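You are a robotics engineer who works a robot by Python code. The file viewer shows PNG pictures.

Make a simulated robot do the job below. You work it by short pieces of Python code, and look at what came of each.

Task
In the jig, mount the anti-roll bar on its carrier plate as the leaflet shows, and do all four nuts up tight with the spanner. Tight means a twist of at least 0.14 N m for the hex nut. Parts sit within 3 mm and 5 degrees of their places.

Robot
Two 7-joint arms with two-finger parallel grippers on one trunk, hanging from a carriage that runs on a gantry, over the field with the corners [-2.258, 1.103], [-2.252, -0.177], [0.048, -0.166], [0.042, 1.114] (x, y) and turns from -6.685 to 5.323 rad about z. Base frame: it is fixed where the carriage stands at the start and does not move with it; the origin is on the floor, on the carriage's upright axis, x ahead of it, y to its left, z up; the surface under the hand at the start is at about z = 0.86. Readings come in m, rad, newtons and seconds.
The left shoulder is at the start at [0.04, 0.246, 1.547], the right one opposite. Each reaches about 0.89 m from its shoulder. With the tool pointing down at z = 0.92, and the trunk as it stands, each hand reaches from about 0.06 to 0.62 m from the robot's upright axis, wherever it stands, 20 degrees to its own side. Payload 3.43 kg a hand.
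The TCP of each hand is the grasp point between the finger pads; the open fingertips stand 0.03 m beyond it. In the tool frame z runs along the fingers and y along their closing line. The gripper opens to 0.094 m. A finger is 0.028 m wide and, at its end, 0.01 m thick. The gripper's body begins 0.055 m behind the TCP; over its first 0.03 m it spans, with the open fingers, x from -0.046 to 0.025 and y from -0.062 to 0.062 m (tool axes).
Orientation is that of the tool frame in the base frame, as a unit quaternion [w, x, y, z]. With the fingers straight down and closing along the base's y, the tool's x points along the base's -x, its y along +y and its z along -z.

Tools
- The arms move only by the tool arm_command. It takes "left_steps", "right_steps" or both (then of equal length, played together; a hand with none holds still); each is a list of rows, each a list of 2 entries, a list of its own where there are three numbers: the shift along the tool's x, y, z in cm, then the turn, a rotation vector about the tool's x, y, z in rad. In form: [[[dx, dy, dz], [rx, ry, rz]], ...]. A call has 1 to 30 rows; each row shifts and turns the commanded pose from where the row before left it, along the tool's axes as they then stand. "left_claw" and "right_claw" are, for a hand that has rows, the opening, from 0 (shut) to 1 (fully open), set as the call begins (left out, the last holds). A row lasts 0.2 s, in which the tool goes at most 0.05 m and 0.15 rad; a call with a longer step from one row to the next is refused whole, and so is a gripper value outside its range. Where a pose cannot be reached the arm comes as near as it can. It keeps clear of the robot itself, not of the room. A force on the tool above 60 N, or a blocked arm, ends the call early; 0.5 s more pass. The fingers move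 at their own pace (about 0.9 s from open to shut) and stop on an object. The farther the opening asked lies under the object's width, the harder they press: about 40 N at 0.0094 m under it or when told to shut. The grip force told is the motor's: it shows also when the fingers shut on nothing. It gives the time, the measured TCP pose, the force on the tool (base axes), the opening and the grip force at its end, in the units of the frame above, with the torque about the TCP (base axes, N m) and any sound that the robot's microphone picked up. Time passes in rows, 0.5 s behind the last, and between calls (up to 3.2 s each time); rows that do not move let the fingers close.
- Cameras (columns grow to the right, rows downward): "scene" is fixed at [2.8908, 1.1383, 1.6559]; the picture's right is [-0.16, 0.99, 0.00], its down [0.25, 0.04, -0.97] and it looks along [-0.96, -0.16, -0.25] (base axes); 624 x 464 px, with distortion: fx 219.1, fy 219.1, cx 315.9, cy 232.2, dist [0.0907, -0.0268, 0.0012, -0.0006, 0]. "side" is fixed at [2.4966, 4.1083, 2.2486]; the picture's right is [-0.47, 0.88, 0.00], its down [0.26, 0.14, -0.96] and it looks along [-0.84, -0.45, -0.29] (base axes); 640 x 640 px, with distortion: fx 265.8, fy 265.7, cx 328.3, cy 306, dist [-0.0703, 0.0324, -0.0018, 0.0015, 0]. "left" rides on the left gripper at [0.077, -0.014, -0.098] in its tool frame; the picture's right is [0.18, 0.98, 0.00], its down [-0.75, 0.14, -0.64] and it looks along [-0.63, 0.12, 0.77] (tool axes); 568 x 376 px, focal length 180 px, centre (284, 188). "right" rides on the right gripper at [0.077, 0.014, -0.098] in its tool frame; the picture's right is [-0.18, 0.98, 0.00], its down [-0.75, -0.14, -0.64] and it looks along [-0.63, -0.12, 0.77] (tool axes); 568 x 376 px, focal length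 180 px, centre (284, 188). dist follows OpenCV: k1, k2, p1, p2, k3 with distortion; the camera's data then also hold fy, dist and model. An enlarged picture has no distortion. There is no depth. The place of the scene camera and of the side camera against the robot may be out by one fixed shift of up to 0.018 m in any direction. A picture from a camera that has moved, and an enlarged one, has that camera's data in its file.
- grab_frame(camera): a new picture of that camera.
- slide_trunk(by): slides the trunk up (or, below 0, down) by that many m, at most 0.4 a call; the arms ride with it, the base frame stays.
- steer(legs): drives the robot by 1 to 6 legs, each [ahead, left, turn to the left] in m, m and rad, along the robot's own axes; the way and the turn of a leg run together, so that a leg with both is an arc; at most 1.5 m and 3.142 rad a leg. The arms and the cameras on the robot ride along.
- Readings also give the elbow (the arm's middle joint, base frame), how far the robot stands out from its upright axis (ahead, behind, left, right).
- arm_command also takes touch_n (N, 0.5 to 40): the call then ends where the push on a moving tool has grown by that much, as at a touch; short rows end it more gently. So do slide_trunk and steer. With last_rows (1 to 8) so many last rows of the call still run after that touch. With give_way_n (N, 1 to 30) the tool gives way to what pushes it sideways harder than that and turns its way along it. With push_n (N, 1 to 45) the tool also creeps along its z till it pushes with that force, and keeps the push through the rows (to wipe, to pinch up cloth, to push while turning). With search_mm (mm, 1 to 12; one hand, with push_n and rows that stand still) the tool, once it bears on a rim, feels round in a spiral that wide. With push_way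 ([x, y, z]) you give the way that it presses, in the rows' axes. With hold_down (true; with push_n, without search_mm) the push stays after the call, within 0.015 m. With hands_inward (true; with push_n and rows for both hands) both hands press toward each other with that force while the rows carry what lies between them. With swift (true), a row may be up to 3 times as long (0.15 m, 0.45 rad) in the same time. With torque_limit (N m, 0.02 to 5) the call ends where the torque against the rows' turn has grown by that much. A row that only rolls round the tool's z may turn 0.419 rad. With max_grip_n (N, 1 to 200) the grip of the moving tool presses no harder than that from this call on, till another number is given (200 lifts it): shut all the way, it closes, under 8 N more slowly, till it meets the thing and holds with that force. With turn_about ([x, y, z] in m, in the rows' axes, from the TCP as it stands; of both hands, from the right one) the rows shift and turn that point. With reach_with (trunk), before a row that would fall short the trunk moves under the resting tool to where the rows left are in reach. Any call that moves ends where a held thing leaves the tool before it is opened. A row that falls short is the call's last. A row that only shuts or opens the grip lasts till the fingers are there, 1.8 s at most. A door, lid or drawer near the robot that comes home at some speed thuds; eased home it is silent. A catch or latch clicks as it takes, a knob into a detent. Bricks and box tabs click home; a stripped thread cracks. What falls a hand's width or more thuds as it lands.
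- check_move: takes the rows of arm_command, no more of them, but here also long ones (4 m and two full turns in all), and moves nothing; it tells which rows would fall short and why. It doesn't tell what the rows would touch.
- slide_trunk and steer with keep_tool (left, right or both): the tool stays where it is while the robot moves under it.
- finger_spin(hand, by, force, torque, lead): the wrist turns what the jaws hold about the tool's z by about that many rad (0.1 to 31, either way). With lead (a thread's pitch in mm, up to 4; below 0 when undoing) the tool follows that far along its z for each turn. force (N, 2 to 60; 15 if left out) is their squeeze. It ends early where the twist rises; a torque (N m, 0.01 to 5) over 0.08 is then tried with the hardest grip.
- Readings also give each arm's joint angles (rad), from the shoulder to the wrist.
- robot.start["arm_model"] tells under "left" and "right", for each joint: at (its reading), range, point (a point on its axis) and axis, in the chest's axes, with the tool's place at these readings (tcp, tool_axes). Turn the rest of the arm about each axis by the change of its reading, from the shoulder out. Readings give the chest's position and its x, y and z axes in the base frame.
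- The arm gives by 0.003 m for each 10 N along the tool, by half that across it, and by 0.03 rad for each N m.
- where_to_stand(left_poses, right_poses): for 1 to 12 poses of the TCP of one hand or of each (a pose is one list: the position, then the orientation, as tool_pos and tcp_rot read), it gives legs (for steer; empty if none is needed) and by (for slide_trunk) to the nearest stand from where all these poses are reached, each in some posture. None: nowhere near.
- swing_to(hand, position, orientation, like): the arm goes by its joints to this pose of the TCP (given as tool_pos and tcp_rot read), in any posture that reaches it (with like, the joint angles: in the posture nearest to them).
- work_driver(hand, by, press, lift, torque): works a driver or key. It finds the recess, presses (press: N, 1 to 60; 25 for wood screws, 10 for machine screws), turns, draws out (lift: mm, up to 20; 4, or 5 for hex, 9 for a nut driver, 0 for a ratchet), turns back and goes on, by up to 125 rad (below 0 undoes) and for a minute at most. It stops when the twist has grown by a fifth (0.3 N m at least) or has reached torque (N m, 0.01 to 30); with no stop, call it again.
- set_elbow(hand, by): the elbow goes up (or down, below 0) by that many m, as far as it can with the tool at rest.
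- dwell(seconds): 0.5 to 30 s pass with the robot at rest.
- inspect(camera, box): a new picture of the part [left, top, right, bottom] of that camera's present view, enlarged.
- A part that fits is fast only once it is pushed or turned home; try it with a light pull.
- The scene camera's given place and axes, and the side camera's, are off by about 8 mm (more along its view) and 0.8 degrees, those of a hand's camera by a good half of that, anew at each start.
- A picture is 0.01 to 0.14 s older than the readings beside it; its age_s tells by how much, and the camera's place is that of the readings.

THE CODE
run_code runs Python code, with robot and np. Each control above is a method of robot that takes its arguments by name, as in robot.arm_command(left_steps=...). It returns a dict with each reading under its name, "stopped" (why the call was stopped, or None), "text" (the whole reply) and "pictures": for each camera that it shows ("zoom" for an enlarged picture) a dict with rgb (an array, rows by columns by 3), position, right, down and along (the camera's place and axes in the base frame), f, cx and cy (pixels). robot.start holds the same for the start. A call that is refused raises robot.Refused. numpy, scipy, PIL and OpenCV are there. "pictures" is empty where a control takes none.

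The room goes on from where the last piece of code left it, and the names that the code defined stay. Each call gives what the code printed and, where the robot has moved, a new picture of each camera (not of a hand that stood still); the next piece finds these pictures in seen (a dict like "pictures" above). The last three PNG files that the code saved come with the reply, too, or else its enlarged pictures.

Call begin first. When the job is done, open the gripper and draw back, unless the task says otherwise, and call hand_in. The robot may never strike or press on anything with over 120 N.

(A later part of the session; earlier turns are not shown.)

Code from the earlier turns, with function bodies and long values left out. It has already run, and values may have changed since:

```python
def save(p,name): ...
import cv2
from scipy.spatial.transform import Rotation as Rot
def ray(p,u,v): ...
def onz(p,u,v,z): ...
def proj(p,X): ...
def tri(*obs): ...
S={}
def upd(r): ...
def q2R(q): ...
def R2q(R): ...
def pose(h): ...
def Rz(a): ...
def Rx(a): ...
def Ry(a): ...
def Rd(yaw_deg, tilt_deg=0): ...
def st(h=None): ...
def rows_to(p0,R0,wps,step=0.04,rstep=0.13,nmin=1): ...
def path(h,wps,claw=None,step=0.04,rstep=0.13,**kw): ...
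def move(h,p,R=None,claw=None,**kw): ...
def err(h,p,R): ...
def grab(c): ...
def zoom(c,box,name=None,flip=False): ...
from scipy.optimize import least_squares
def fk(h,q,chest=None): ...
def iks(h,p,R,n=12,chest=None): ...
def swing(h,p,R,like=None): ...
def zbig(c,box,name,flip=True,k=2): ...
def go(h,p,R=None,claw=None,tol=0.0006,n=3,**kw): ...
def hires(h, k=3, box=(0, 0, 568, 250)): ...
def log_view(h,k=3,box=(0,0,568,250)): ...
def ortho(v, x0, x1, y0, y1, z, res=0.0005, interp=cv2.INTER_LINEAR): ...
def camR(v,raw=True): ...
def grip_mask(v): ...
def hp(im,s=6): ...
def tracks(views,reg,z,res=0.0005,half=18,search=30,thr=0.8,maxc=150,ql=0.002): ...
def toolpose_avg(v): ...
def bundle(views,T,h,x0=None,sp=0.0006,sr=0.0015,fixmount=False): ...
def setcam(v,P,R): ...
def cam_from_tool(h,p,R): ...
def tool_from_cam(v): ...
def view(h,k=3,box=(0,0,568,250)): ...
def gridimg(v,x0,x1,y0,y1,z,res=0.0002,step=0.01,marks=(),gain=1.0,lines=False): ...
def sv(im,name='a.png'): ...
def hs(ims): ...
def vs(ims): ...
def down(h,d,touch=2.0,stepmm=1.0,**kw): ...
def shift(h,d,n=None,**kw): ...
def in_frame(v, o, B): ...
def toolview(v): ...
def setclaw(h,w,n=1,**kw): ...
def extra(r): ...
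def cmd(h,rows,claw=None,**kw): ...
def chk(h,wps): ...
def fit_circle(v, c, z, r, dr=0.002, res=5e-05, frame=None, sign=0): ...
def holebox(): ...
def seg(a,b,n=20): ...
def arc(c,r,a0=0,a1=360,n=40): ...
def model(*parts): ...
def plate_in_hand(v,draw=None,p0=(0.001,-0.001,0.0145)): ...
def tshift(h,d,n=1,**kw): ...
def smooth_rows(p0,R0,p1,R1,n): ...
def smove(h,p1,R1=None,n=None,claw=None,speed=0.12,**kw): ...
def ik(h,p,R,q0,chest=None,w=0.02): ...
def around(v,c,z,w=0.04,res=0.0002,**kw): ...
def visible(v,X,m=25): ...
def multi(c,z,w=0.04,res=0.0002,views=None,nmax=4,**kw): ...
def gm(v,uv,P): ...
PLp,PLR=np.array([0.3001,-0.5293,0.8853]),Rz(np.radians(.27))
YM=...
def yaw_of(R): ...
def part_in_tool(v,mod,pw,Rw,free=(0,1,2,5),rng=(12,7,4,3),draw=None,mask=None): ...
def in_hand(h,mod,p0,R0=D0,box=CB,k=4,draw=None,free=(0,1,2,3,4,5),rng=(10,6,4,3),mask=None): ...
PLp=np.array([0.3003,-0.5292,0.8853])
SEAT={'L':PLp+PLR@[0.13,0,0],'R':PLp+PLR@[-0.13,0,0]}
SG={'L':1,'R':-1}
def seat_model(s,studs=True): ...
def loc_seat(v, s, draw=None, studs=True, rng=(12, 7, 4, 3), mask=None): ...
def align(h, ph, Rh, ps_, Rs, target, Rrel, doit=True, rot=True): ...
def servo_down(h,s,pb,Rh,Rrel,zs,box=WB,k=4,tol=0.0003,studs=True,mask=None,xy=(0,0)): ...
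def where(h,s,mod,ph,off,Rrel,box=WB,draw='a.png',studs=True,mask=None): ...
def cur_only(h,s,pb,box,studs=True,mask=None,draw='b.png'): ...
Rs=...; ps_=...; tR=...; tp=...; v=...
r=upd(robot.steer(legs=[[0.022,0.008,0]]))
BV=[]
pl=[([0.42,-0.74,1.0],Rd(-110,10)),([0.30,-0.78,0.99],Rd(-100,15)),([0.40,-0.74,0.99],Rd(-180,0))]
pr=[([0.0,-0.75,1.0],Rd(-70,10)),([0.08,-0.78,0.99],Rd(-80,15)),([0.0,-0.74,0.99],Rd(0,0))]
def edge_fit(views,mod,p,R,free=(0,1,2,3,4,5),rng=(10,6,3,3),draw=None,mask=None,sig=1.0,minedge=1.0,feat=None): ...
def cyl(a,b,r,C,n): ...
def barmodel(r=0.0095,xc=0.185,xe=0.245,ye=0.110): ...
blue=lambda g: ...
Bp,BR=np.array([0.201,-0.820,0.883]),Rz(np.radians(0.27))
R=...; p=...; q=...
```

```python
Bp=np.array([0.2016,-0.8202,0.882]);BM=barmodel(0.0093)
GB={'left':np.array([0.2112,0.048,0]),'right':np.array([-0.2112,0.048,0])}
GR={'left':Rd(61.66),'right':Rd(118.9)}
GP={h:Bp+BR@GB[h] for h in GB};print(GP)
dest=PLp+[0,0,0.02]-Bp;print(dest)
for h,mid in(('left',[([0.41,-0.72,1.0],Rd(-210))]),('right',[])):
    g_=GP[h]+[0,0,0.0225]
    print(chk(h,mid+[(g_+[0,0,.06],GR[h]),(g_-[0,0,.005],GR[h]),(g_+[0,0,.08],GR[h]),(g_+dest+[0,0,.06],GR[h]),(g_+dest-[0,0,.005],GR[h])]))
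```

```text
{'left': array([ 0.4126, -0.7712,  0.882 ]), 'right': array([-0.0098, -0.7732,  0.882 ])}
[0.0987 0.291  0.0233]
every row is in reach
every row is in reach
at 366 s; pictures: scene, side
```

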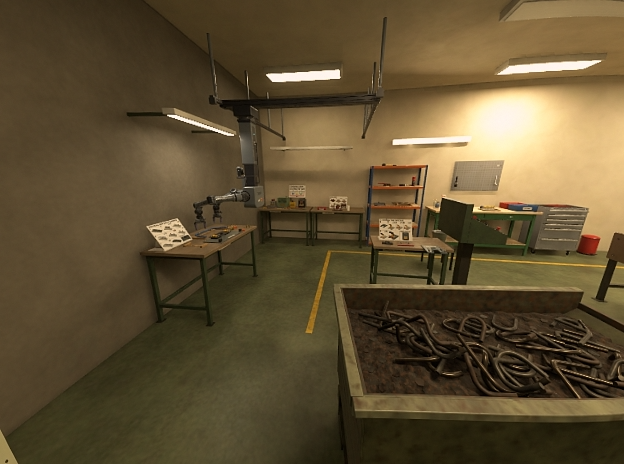

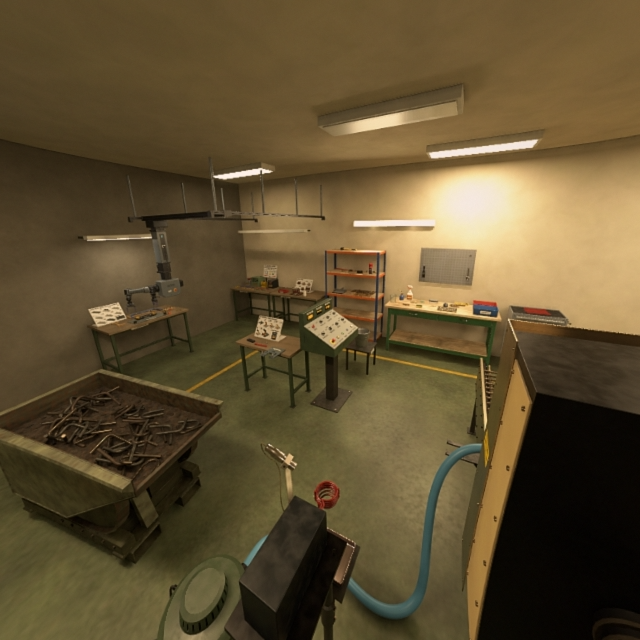

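```python
path('left',[([0.40,-0.70,1.0],Rd(-210)),([0.40,-0.73,0.99],GR['left']),(GP['left']+[0,0,0.075],GR['left'])],claw=0.42)
path('right',[([0.0,-0.75,0.99],GR['right']),(GP['right']+[0,0,0.075],GR['right'])],claw=0.42)
BH={}
for h in GB:
    go(h,GP[h]+[0,0,0.05],GR[h],n=1)
    v=view(h,k=3);p,R,q=edge_fit(v,BM,Bp,BR,free=(0,1,2,5),rng=(10,6,4),feat=blue,draw='a.png' if h=='left' else 'b.png')
    tp,tR=tool_from_cam(v);BH[h]=tR.T@(p+R@GB[h]-tp);print(h,p,yaw_of(R),q,'grip point in tool',BH[h]*1000)
st()
```

```text
left [ 0.2017 -0.8199  0.8818] 0.0874828708164116 (120, 0.29) grip point in tool [ 1.3292 -0.8994 48.734 ]
right [ 0.2022 -0.8209  0.8822] 0.21162220570472873 (114, 0.42) grip point in tool [-1.04   -0.2781 48.8749]
left p [ 0.4137 -0.7702  0.9309] yaw 61.49 z [ 0.  0. -1.] F [-0.2, 1.0, 0.5] M [-0.02, 0.0, 0.02] open 0.0398 grip 0.0
right p [-0.0096 -0.7752  0.9312] yaw 118.82 z [ 0.001   0.0017 -1.    ] F [-0.1, 0.7, 0.1] M [0.01, 0.01, 0.01] open 0.0398 grip 0.1
  t 378.4 stopped None
at 378 s; pictures: scene, right, left, side, a.png, b.png
```

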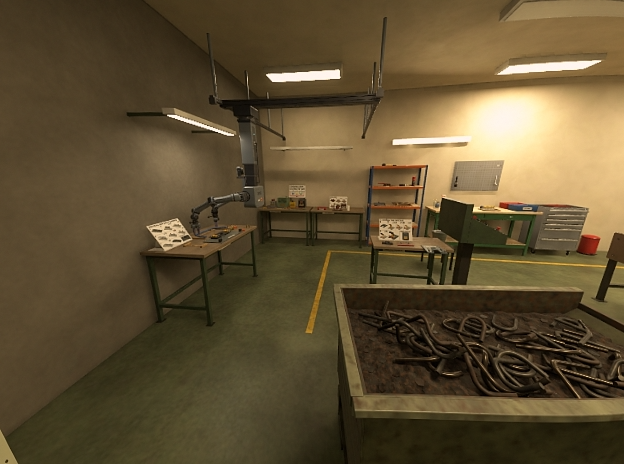

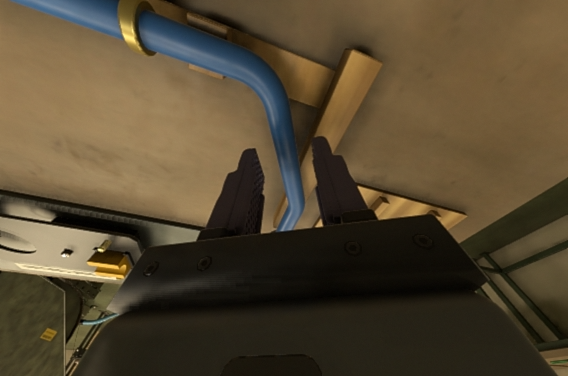

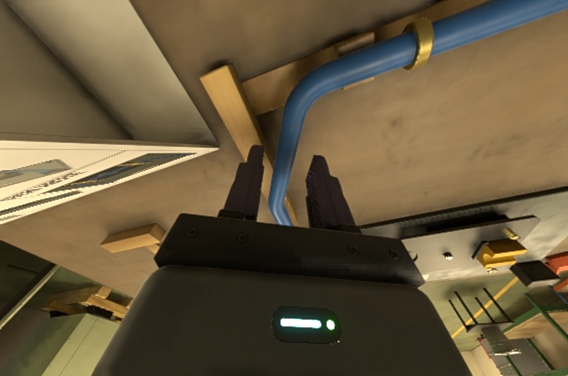

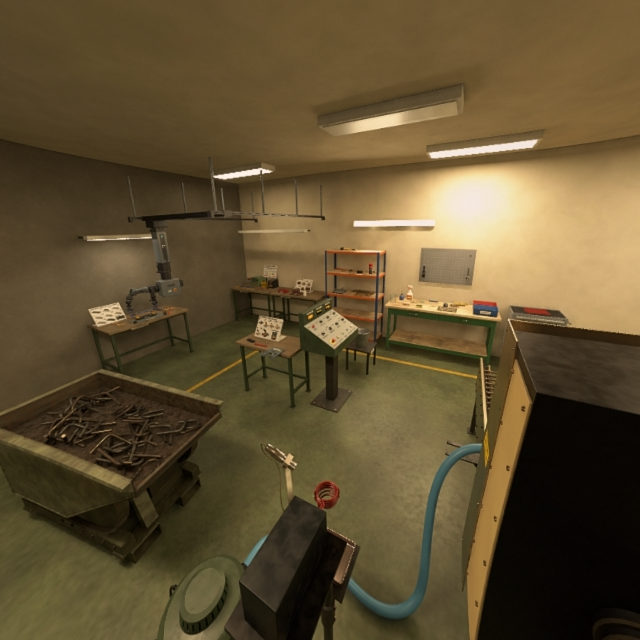

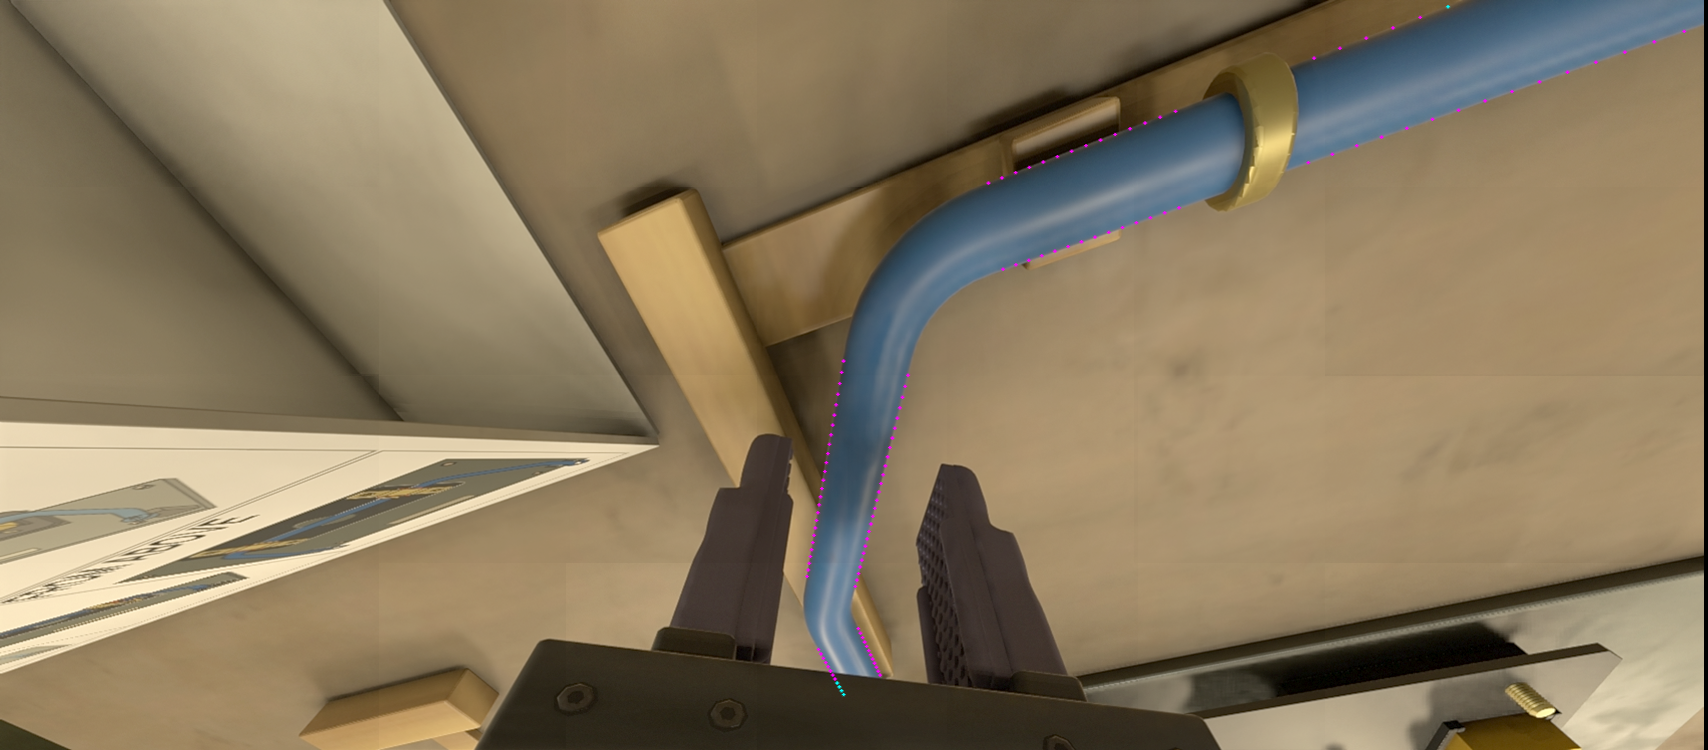

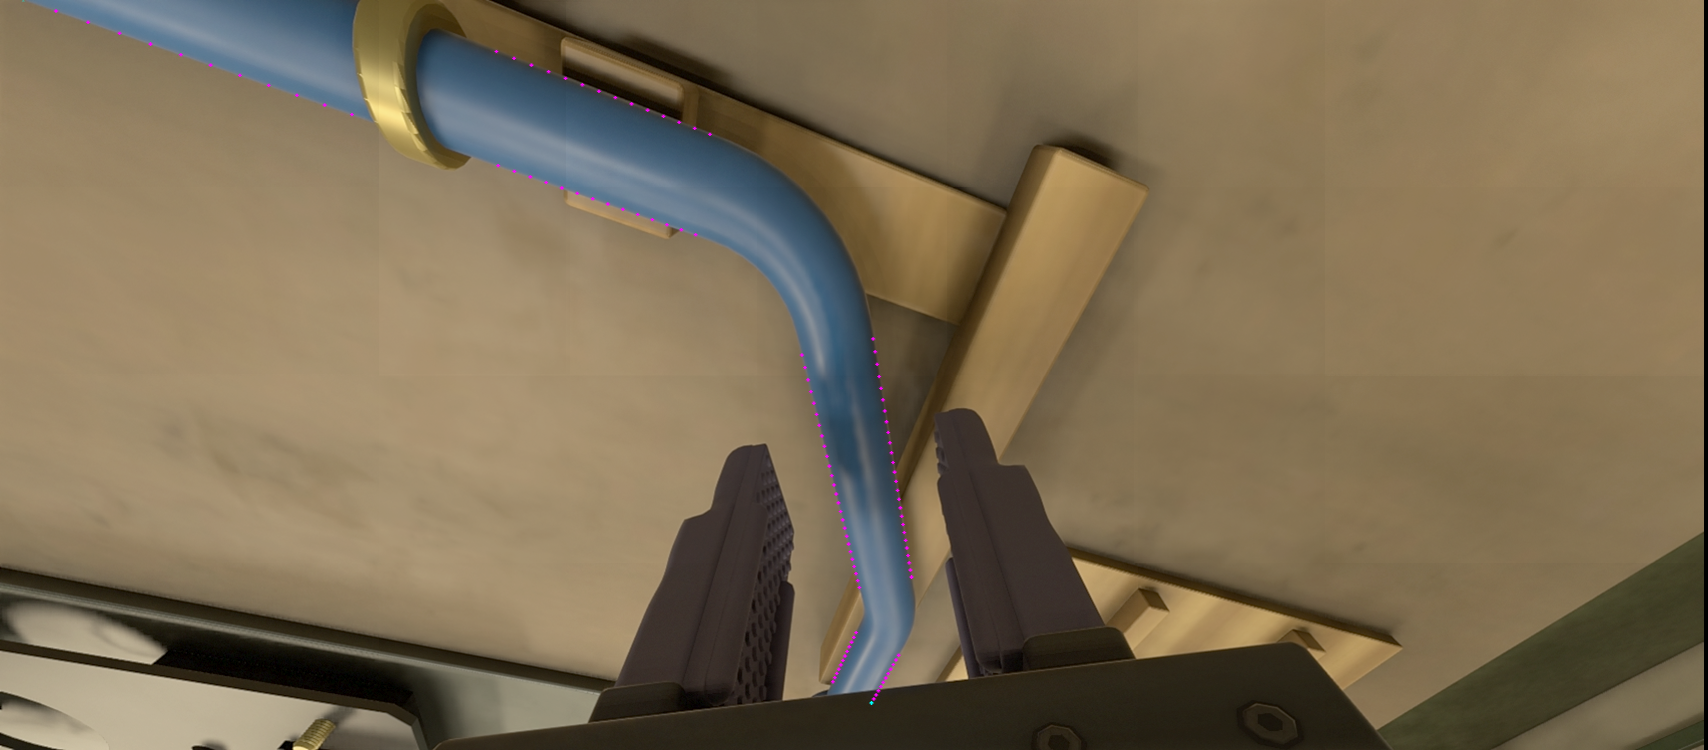

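```python
FCs={'left':np.array([-0.0005,-0.0005]),'right':np.array([0.0,0.0])}
def both(dl,dr,n=None,claw=None,smooth=True,**kw):
    dl=np.array(dl,float);dr=np.array(dr,float)
    if n is None: n=int(min(30,max(3,np.ceil(max(np.linalg.norm(dl),np.linalg.norm(dr))/0.012))))
    t=np.arange(n+1)/n;s=np.diff(t*t*(3-2*t) if smooth else t);a={}
    for h,d in(('left',dl),('right',dr)):
        R=pose(h)[1];a[h+'_steps']=[[[float(x) for x in R.T@d*k*100],[0,0,0]] for k in s]
        if claw is not None: a[h+'_claw']=float(claw)
    r=upd(robot.arm_command(**a,**kw));r['ex']=extra(r);return r
for h in GB:
    tshift(h,[BH[h][0]-FCs[h][0],BH[h][1]-FCs[h][1],0],claw=0.34)
    down(h,BH[h][2]-0.0222,touch=3,stepmm=1.5)
st()
both([0,0,0],[0,0,0],n=2,claw=0,max_grip_n=12);st()
both([0,0,0],[0,0,0],n=3,claw=0,max_grip_n=200);st()
both([0,0,0.012],[0,0,0.012],n=8);upd(robot.dwell(seconds=1));st()
def bar_in(h,draw=None,k=3):
    v=view(h,k=k);tp,tR=tool_from_cam(v)
    p0,R0=BI[h] if h in BI else (np.array([*FCs[h],0.0222])-GR[h].T@BR@GB[h],GR[h].T@BR)
    p,R,q=edge_fit(toolview(v),BM,p0,R0,rng=(10,6,4),feat=blue,draw=draw)
    print(h,'grip point in tool',(p+R@GB[h])*1000,'bar rot (world, deg)',np.degrees(Rot.from_matrix(tR@R).as_rotvec()),q);BI[h]=(p,R);return v
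BI={}
bar_in('left','a.png');bar_in('right','b.png');
```

```text
left p [ 0.4116 -0.773   0.9055] yaw 61.59 z [ 0.0007  0.0027 -1.    ] F [0.0, 0.7, -0.2] M [-0.02, 0.05, -0.02] open 0.0326 grip 0.1
right p [-0.0089 -0.7726  0.9034] yaw 118.82 z [-0.0062  0.0013 -1.    ] F [0.7, -0.3, 0.0] M [0.03, 0.0, 0.01] open 0.0323 grip 0.0
  t 388.6 stopped None
left p [ 0.4117 -0.7729  0.9054] yaw 61.59 z [ 0.  0. -1.] F [-0.6, 0.2, -0.4] M [0.02, 0.08, 0.02] open 0.0187 grip 12.0
right p [-0.0089 -0.7724  0.9033] yaw 118.92 z [-0.0045  0.0003 -1.    ] F [2.1, 0.2, -0.1] M [0.06, -0.05, 0.0] open 0.0189 grip 12.4
  t 390.3 stopped None
left p [ 0.4117 -0.7729  0.9054] yaw 61.59 z [-0.001   0.0017 -1.    ] F [-1.2, -0.3, 0.0] M [-0.19, -0.05, 0.03] open 0.0186 grip 40.0
right p [-0.0089 -0.7724  0.9033] yaw 118.92 z [-0.0017  0.001  -1.    ] F [1.6, 0.1, -0.1] M [0.11, -0.26, 0.03] open 0.0188 grip 40.1
  t 391.0 stopped None
left p [ 0.4131 -0.7709  0.9128] yaw 61.85 z [-0.0062 -0.0014 -1.    ] F [2.4, -0.6, -8.3] M [-0.11, 0.02, 0.15] open 0.0186 grip 40.3
right p [-0.0102 -0.7729  0.9156] yaw 119.08 z [-0.0072 -0.0004 -1.    ] F [-3.1, 0.8, -9.3] M [0.09, 0.22, 0.11] open 0.0187 grip 40.1
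  t 394.8 stopped None
left grip point in tool [-0.757  -0.7587 21.4647] bar rot (world, deg) [0.0929 0.5498 0.3861] (77, 0.37)
right grip point in tool [ 0.1143  0.2004 19.7374] bar rot (world, deg) [-0.6925  0.2942  0.2474] (71, 0.28)
at 395 s; pictures: scene, right, left, side, a.png, b.png
```

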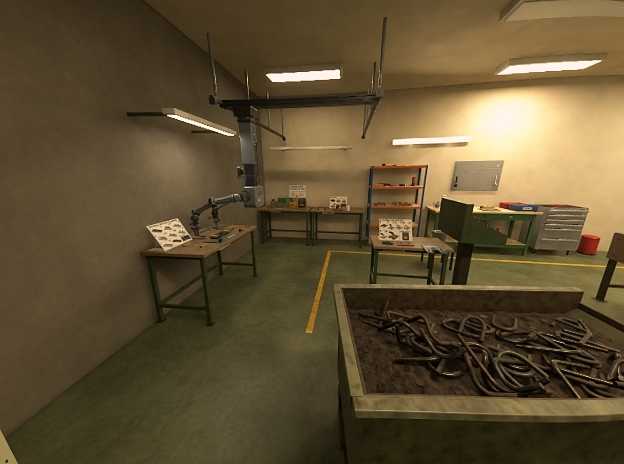

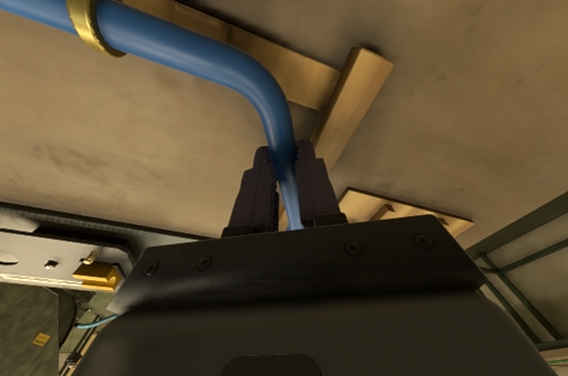

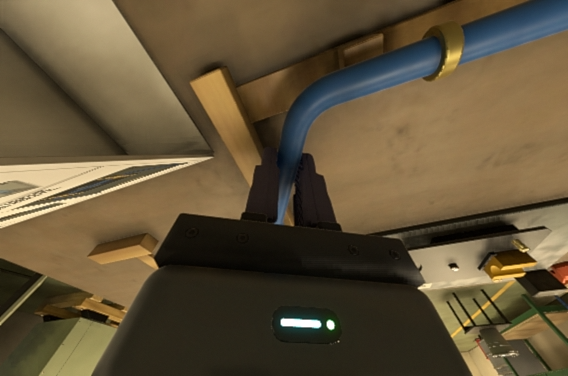

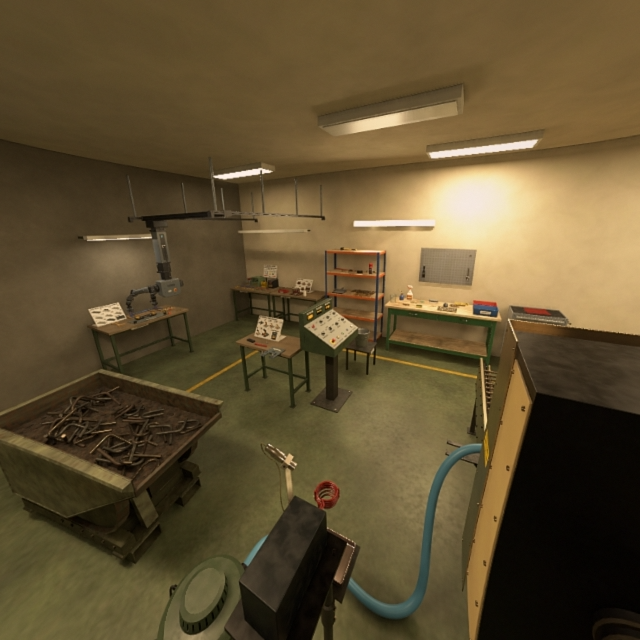

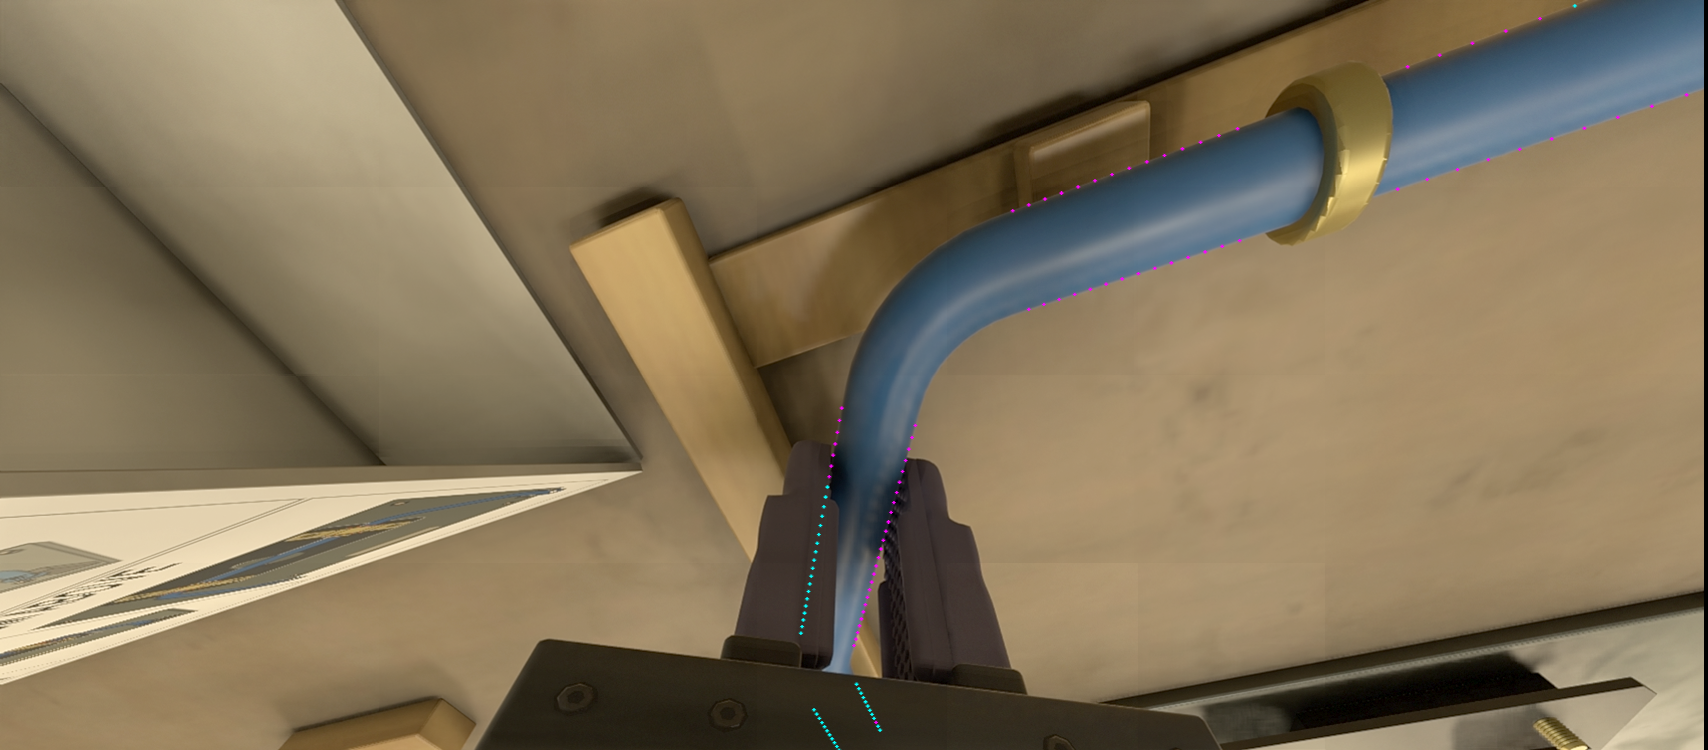

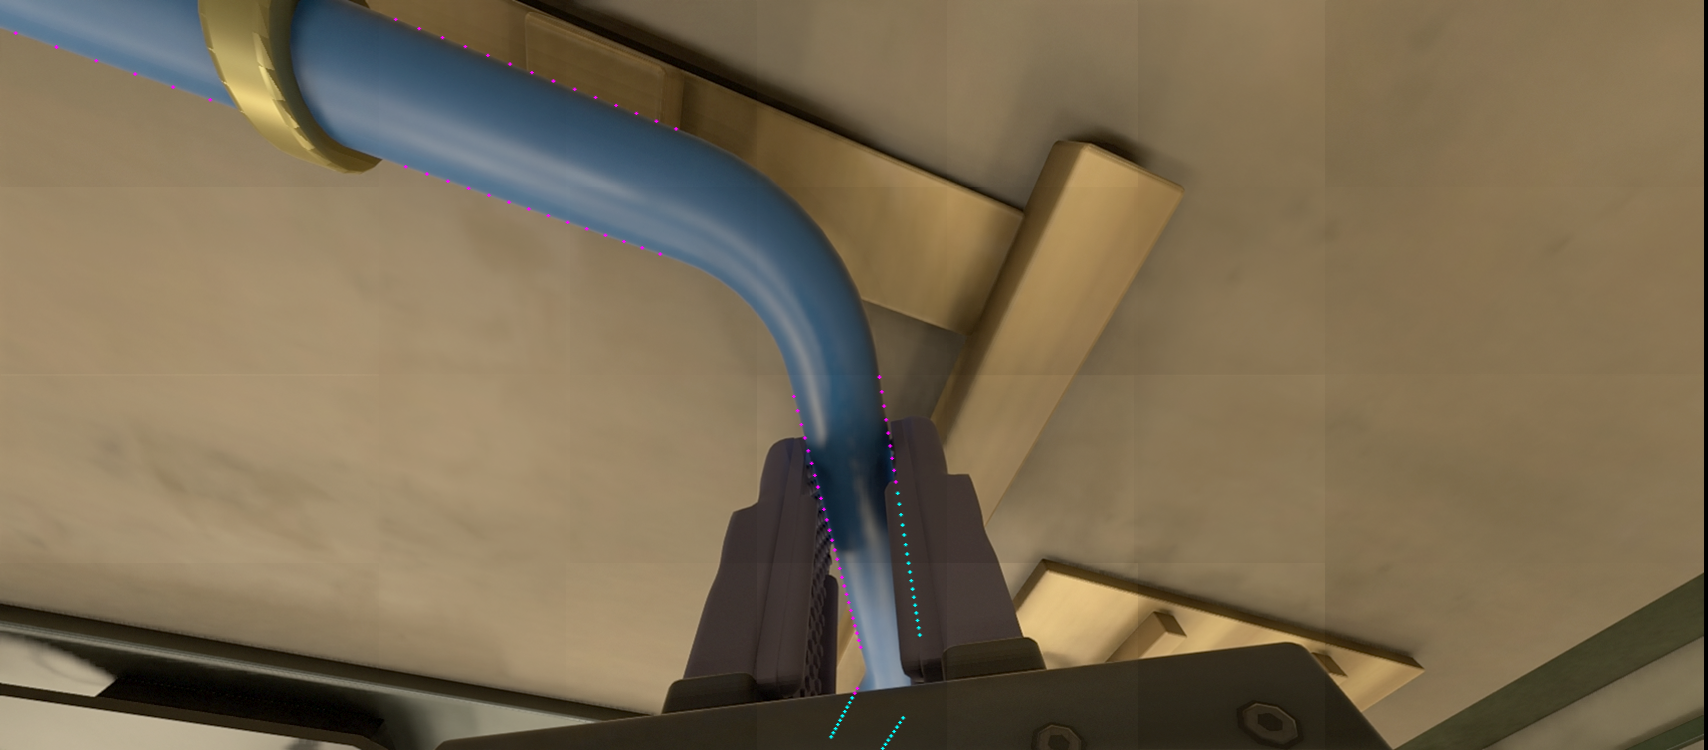

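```python
both([0,0,0.058],[0,0,0.056],n=10);st()
bar_in('left');bar_in('right')
def bar_world(h):
    tp,tR=pose(h);return tp+tR@(BI[h][0]+BI[h][1]@GB[h])
TG={h:PLp+PLR@GB[h]+[0,0,0.02] for h in GB}
d={h:TG[h]+[0,0,0.04]-bar_world(h) for h in GB};print(d)
dm=(d['left']+d['right'])/2
both(dm/2,dm/2,n=16);st()
both(dm/2,dm/2,n=16);st()
vl=bar_in('left','a.png');vr=bar_in('right','b.png')
print({h:(bar_world(h)-TG[h])*1000 for h in GB})
```

```text
left p [ 0.4131 -0.7702  0.9724] yaw 61.85 z [-0.0075  0.0048 -1.    ] F [2.4, -0.9, -8.4] M [-0.04, -0.12, 0.28] open 0.0186 grip 39.3
right p [-0.01   -0.7744  0.9714] yaw 119.17 z [-0.0027 -0.0007 -1.    ] F [-2.0, 1.1, -8.4] M [0.03, 0.01, 0.22] open 0.0187 grip 39.9
  t 397.3 stopped None
left grip point in tool [-1.5666 -0.166  25.1691] bar rot (world, deg) [-0.8783  0.9129  0.8756] (80, 0.29)
right grip point in tool [-0.1886  0.127  20.8372] bar rot (world, deg) [-0.4698 -0.3081  0.3792] (70, 0.27)
{'left': array([ 0.0975,  0.2886, -0.0019]), 'right': array([ 0.0991,  0.2921, -0.0053])}
left p [ 0.4615 -0.6272  0.9716] yaw 61.59 z [-0.0065  0.0031 -1.    ] F [-3.2, 0.1, -8.0] M [-0.04, -0.05, 0.27] open 0.0186 grip 39.9
right p [ 0.0398 -0.6283  0.9706] yaw 119.07 z [ 0.0017 -0.001  -1.    ] F [2.4, 1.5, -7.3] M [0.01, 0.0, 0.06] open 0.0187 grip 40.3
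  t 400.9 stopped None
left p [ 0.5118 -0.4827  0.9697] yaw 61.59 z [-0.002   0.0034 -1.    ] F [4.4, 0.0, -8.7] M [-0.01, 0.06, 0.23] open 0.0186 grip 40.0
right p [ 0.0902 -0.4833  0.9702] yaw 118.82 z [ 0.0007 -0.0027 -1.    ] F [-3.1, 0.1, -7.8] M [0.0, -0.01, -0.04] open 0.0187 grip 40.0
  t 404.5 stopped None
left grip point in tool [-0.9452 -0.2333 23.6764] bar rot (world, deg) [-0.8771  0.9087  0.5849] (80, 0.4)
right grip point in tool [-0.1804 -0.3891 23.0571] bar rot (world, deg) [-1.5482 -1.8506 -0.2505] (71, 0.42)
{'left': array([ 1.1349, -1.693 , 40.7249]), 'right': array([ 1.594 , -0.8218, 41.8422])}
at 404 s; pictures: scene, right, left, side, a.png, b.png
```

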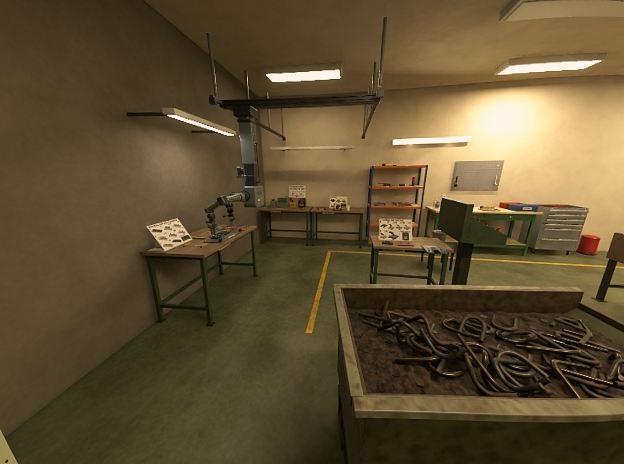

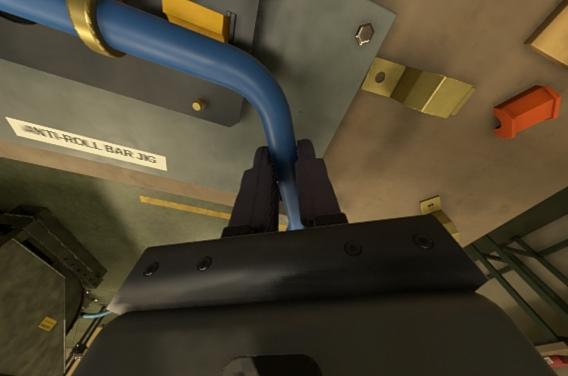

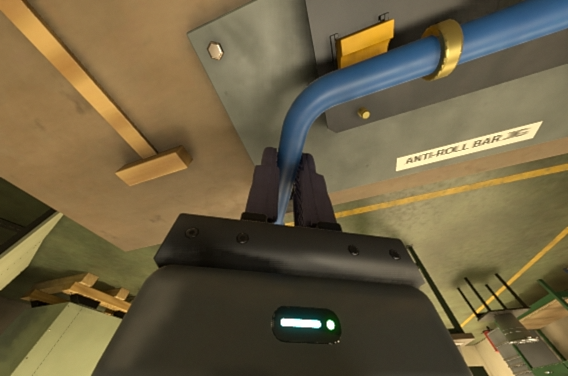

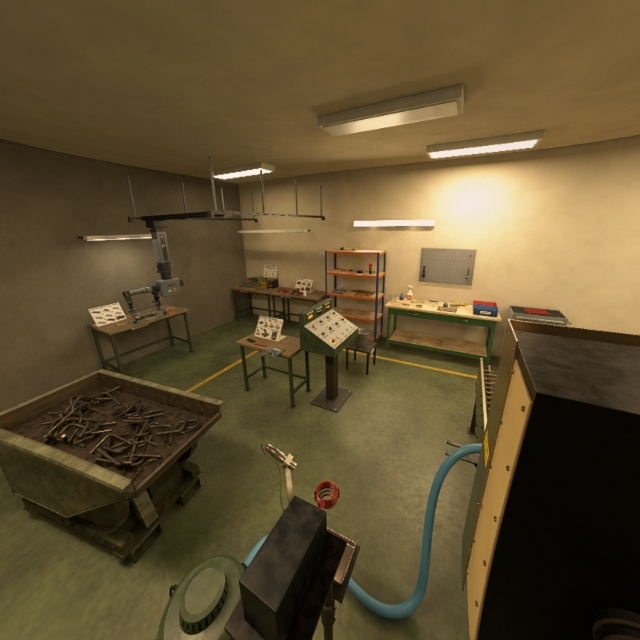

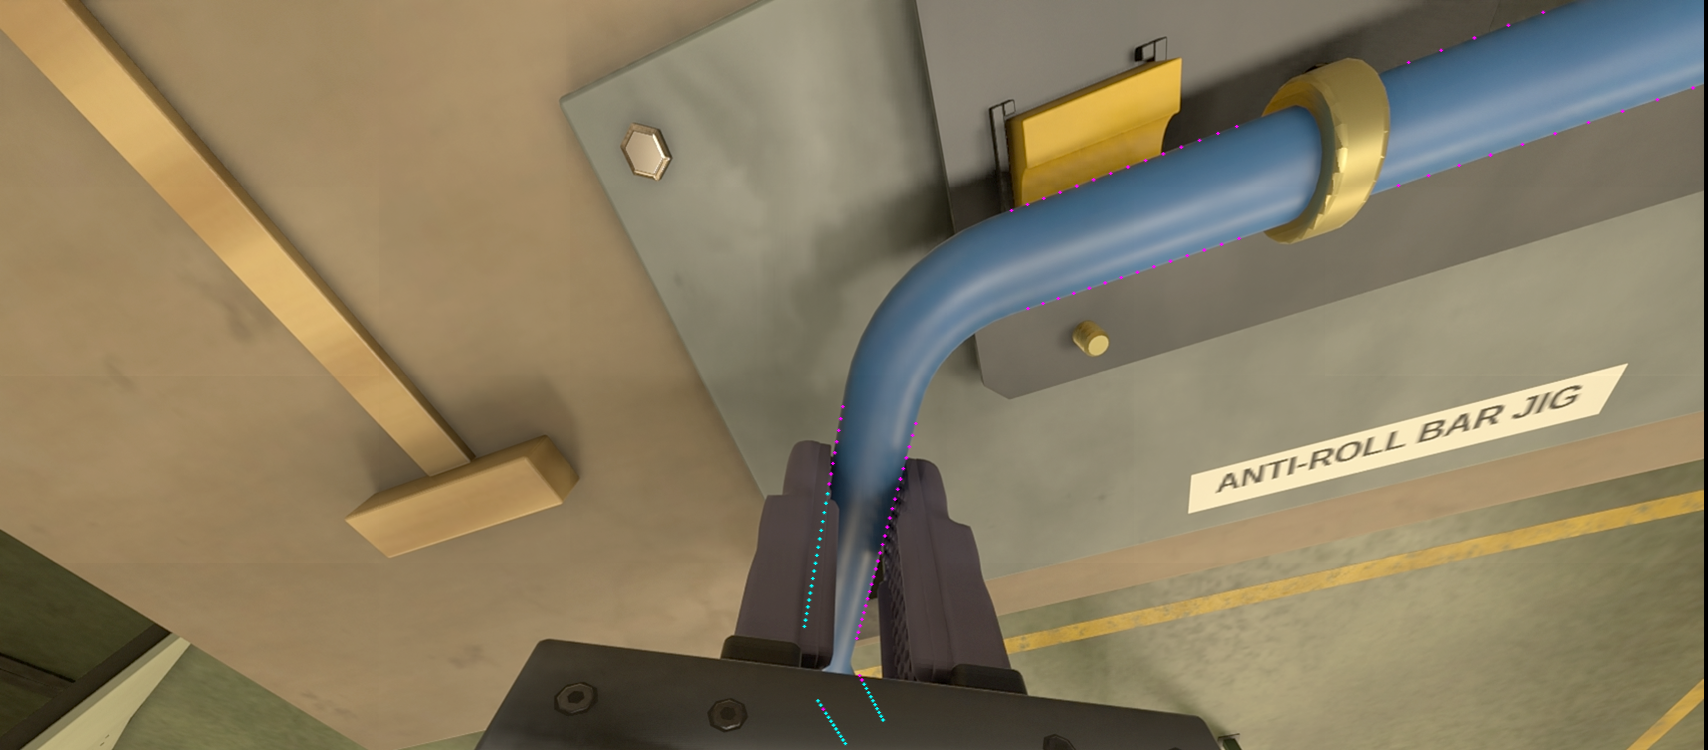

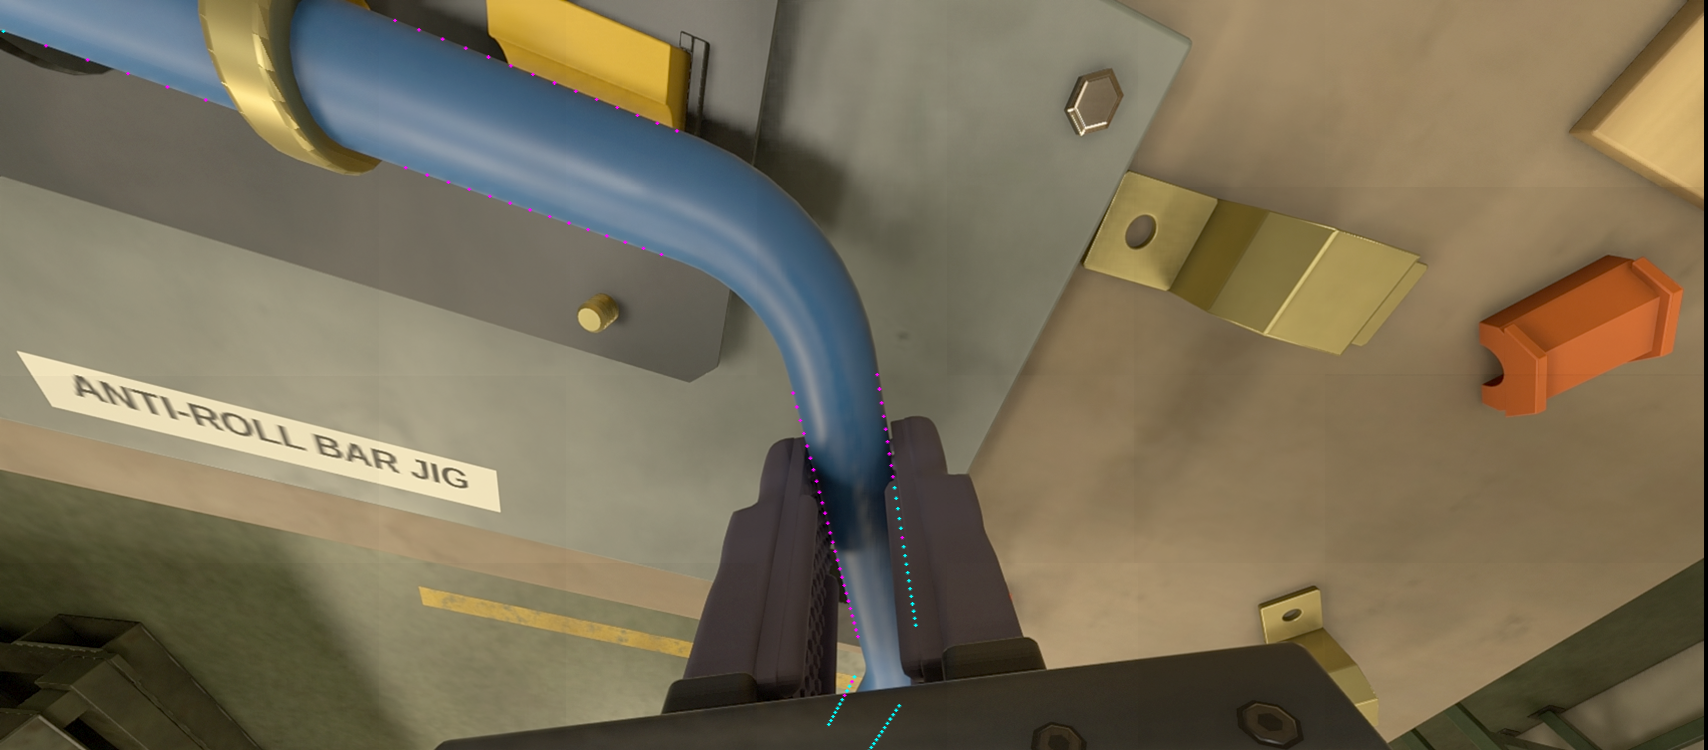

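```python
both([-0.001,0.001,-0.025],[-0.001,0.001,-0.0255],n=8);st()
BZ={'left':0.0222,'right':0.0205}
def bar_rel(h,draw=None):
    s='L' if h=='left' else 'R';g=SG[s]
    v=view(h,k=3);tp,tR=tool_from_cam(v)
    pm=model(seg([-g*.1,.06,0],[g*.026,.06,0],50),seg([g*.035,.02,0],[g*.035,.05,0],12),seg([g*.035,-.05,0],[g*.035,-.025,0],10),arc([0,.044,.0138],.00305,n=24),seg([g*.035,.052,0],[g*.027,.06,0],5))
    p1,R1,q1=edge_fit(v,pm,SEAT[s],PLR,free=(0,1),rng=(8,5,3))
    gp=tp+tR@np.array([*FCs[h],BZ[h]])
    p2,R2,q2=edge_fit(v,BM,gp-PLR@GB[h],PLR,free=(0,1),rng=(10,6,4),feat=blue,draw=draw)
    d=(p2+PLR@[g*.13,0,0])-p1-[0,0,0.02];print(h,'bar off seat mm',d*1000,'plate err',(p1-SEAT[s])*1000,q1,q2);return d,v
dl,vl=bar_rel('left','a.png');dr,vr=bar_rel('right','b.png')
```

```text
left p [ 0.511  -0.4812  0.9449] yaw 61.59 z [-0.001   0.0017 -1.    ] F [0.5, -0.5, -9.0] M [0.01, 0.04, 0.25] open 0.0186 grip 39.1
right p [ 0.0895 -0.4819  0.9428] yaw 118.98 z [ 0.0045 -0.0003 -1.    ] F [0.0, 0.5, -7.4] M [0.02, -0.18, -0.02] open 0.0187 grip 40.5
  t 407.1 stopped None
left bar off seat mm [-0.16   1.571 18.006] plate err [ 0.5377 -0.9385  0.    ] (97, 0.21) (77, 0.95)
right bar off seat mm [ 0.1798  1.3229 16.8801] plate err [ 1.0544 -1.3501  0.    ] (91, 0.43) (70, 0.92)
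at 407 s; pictures: scene, right, left, side, a.png, b.png
```

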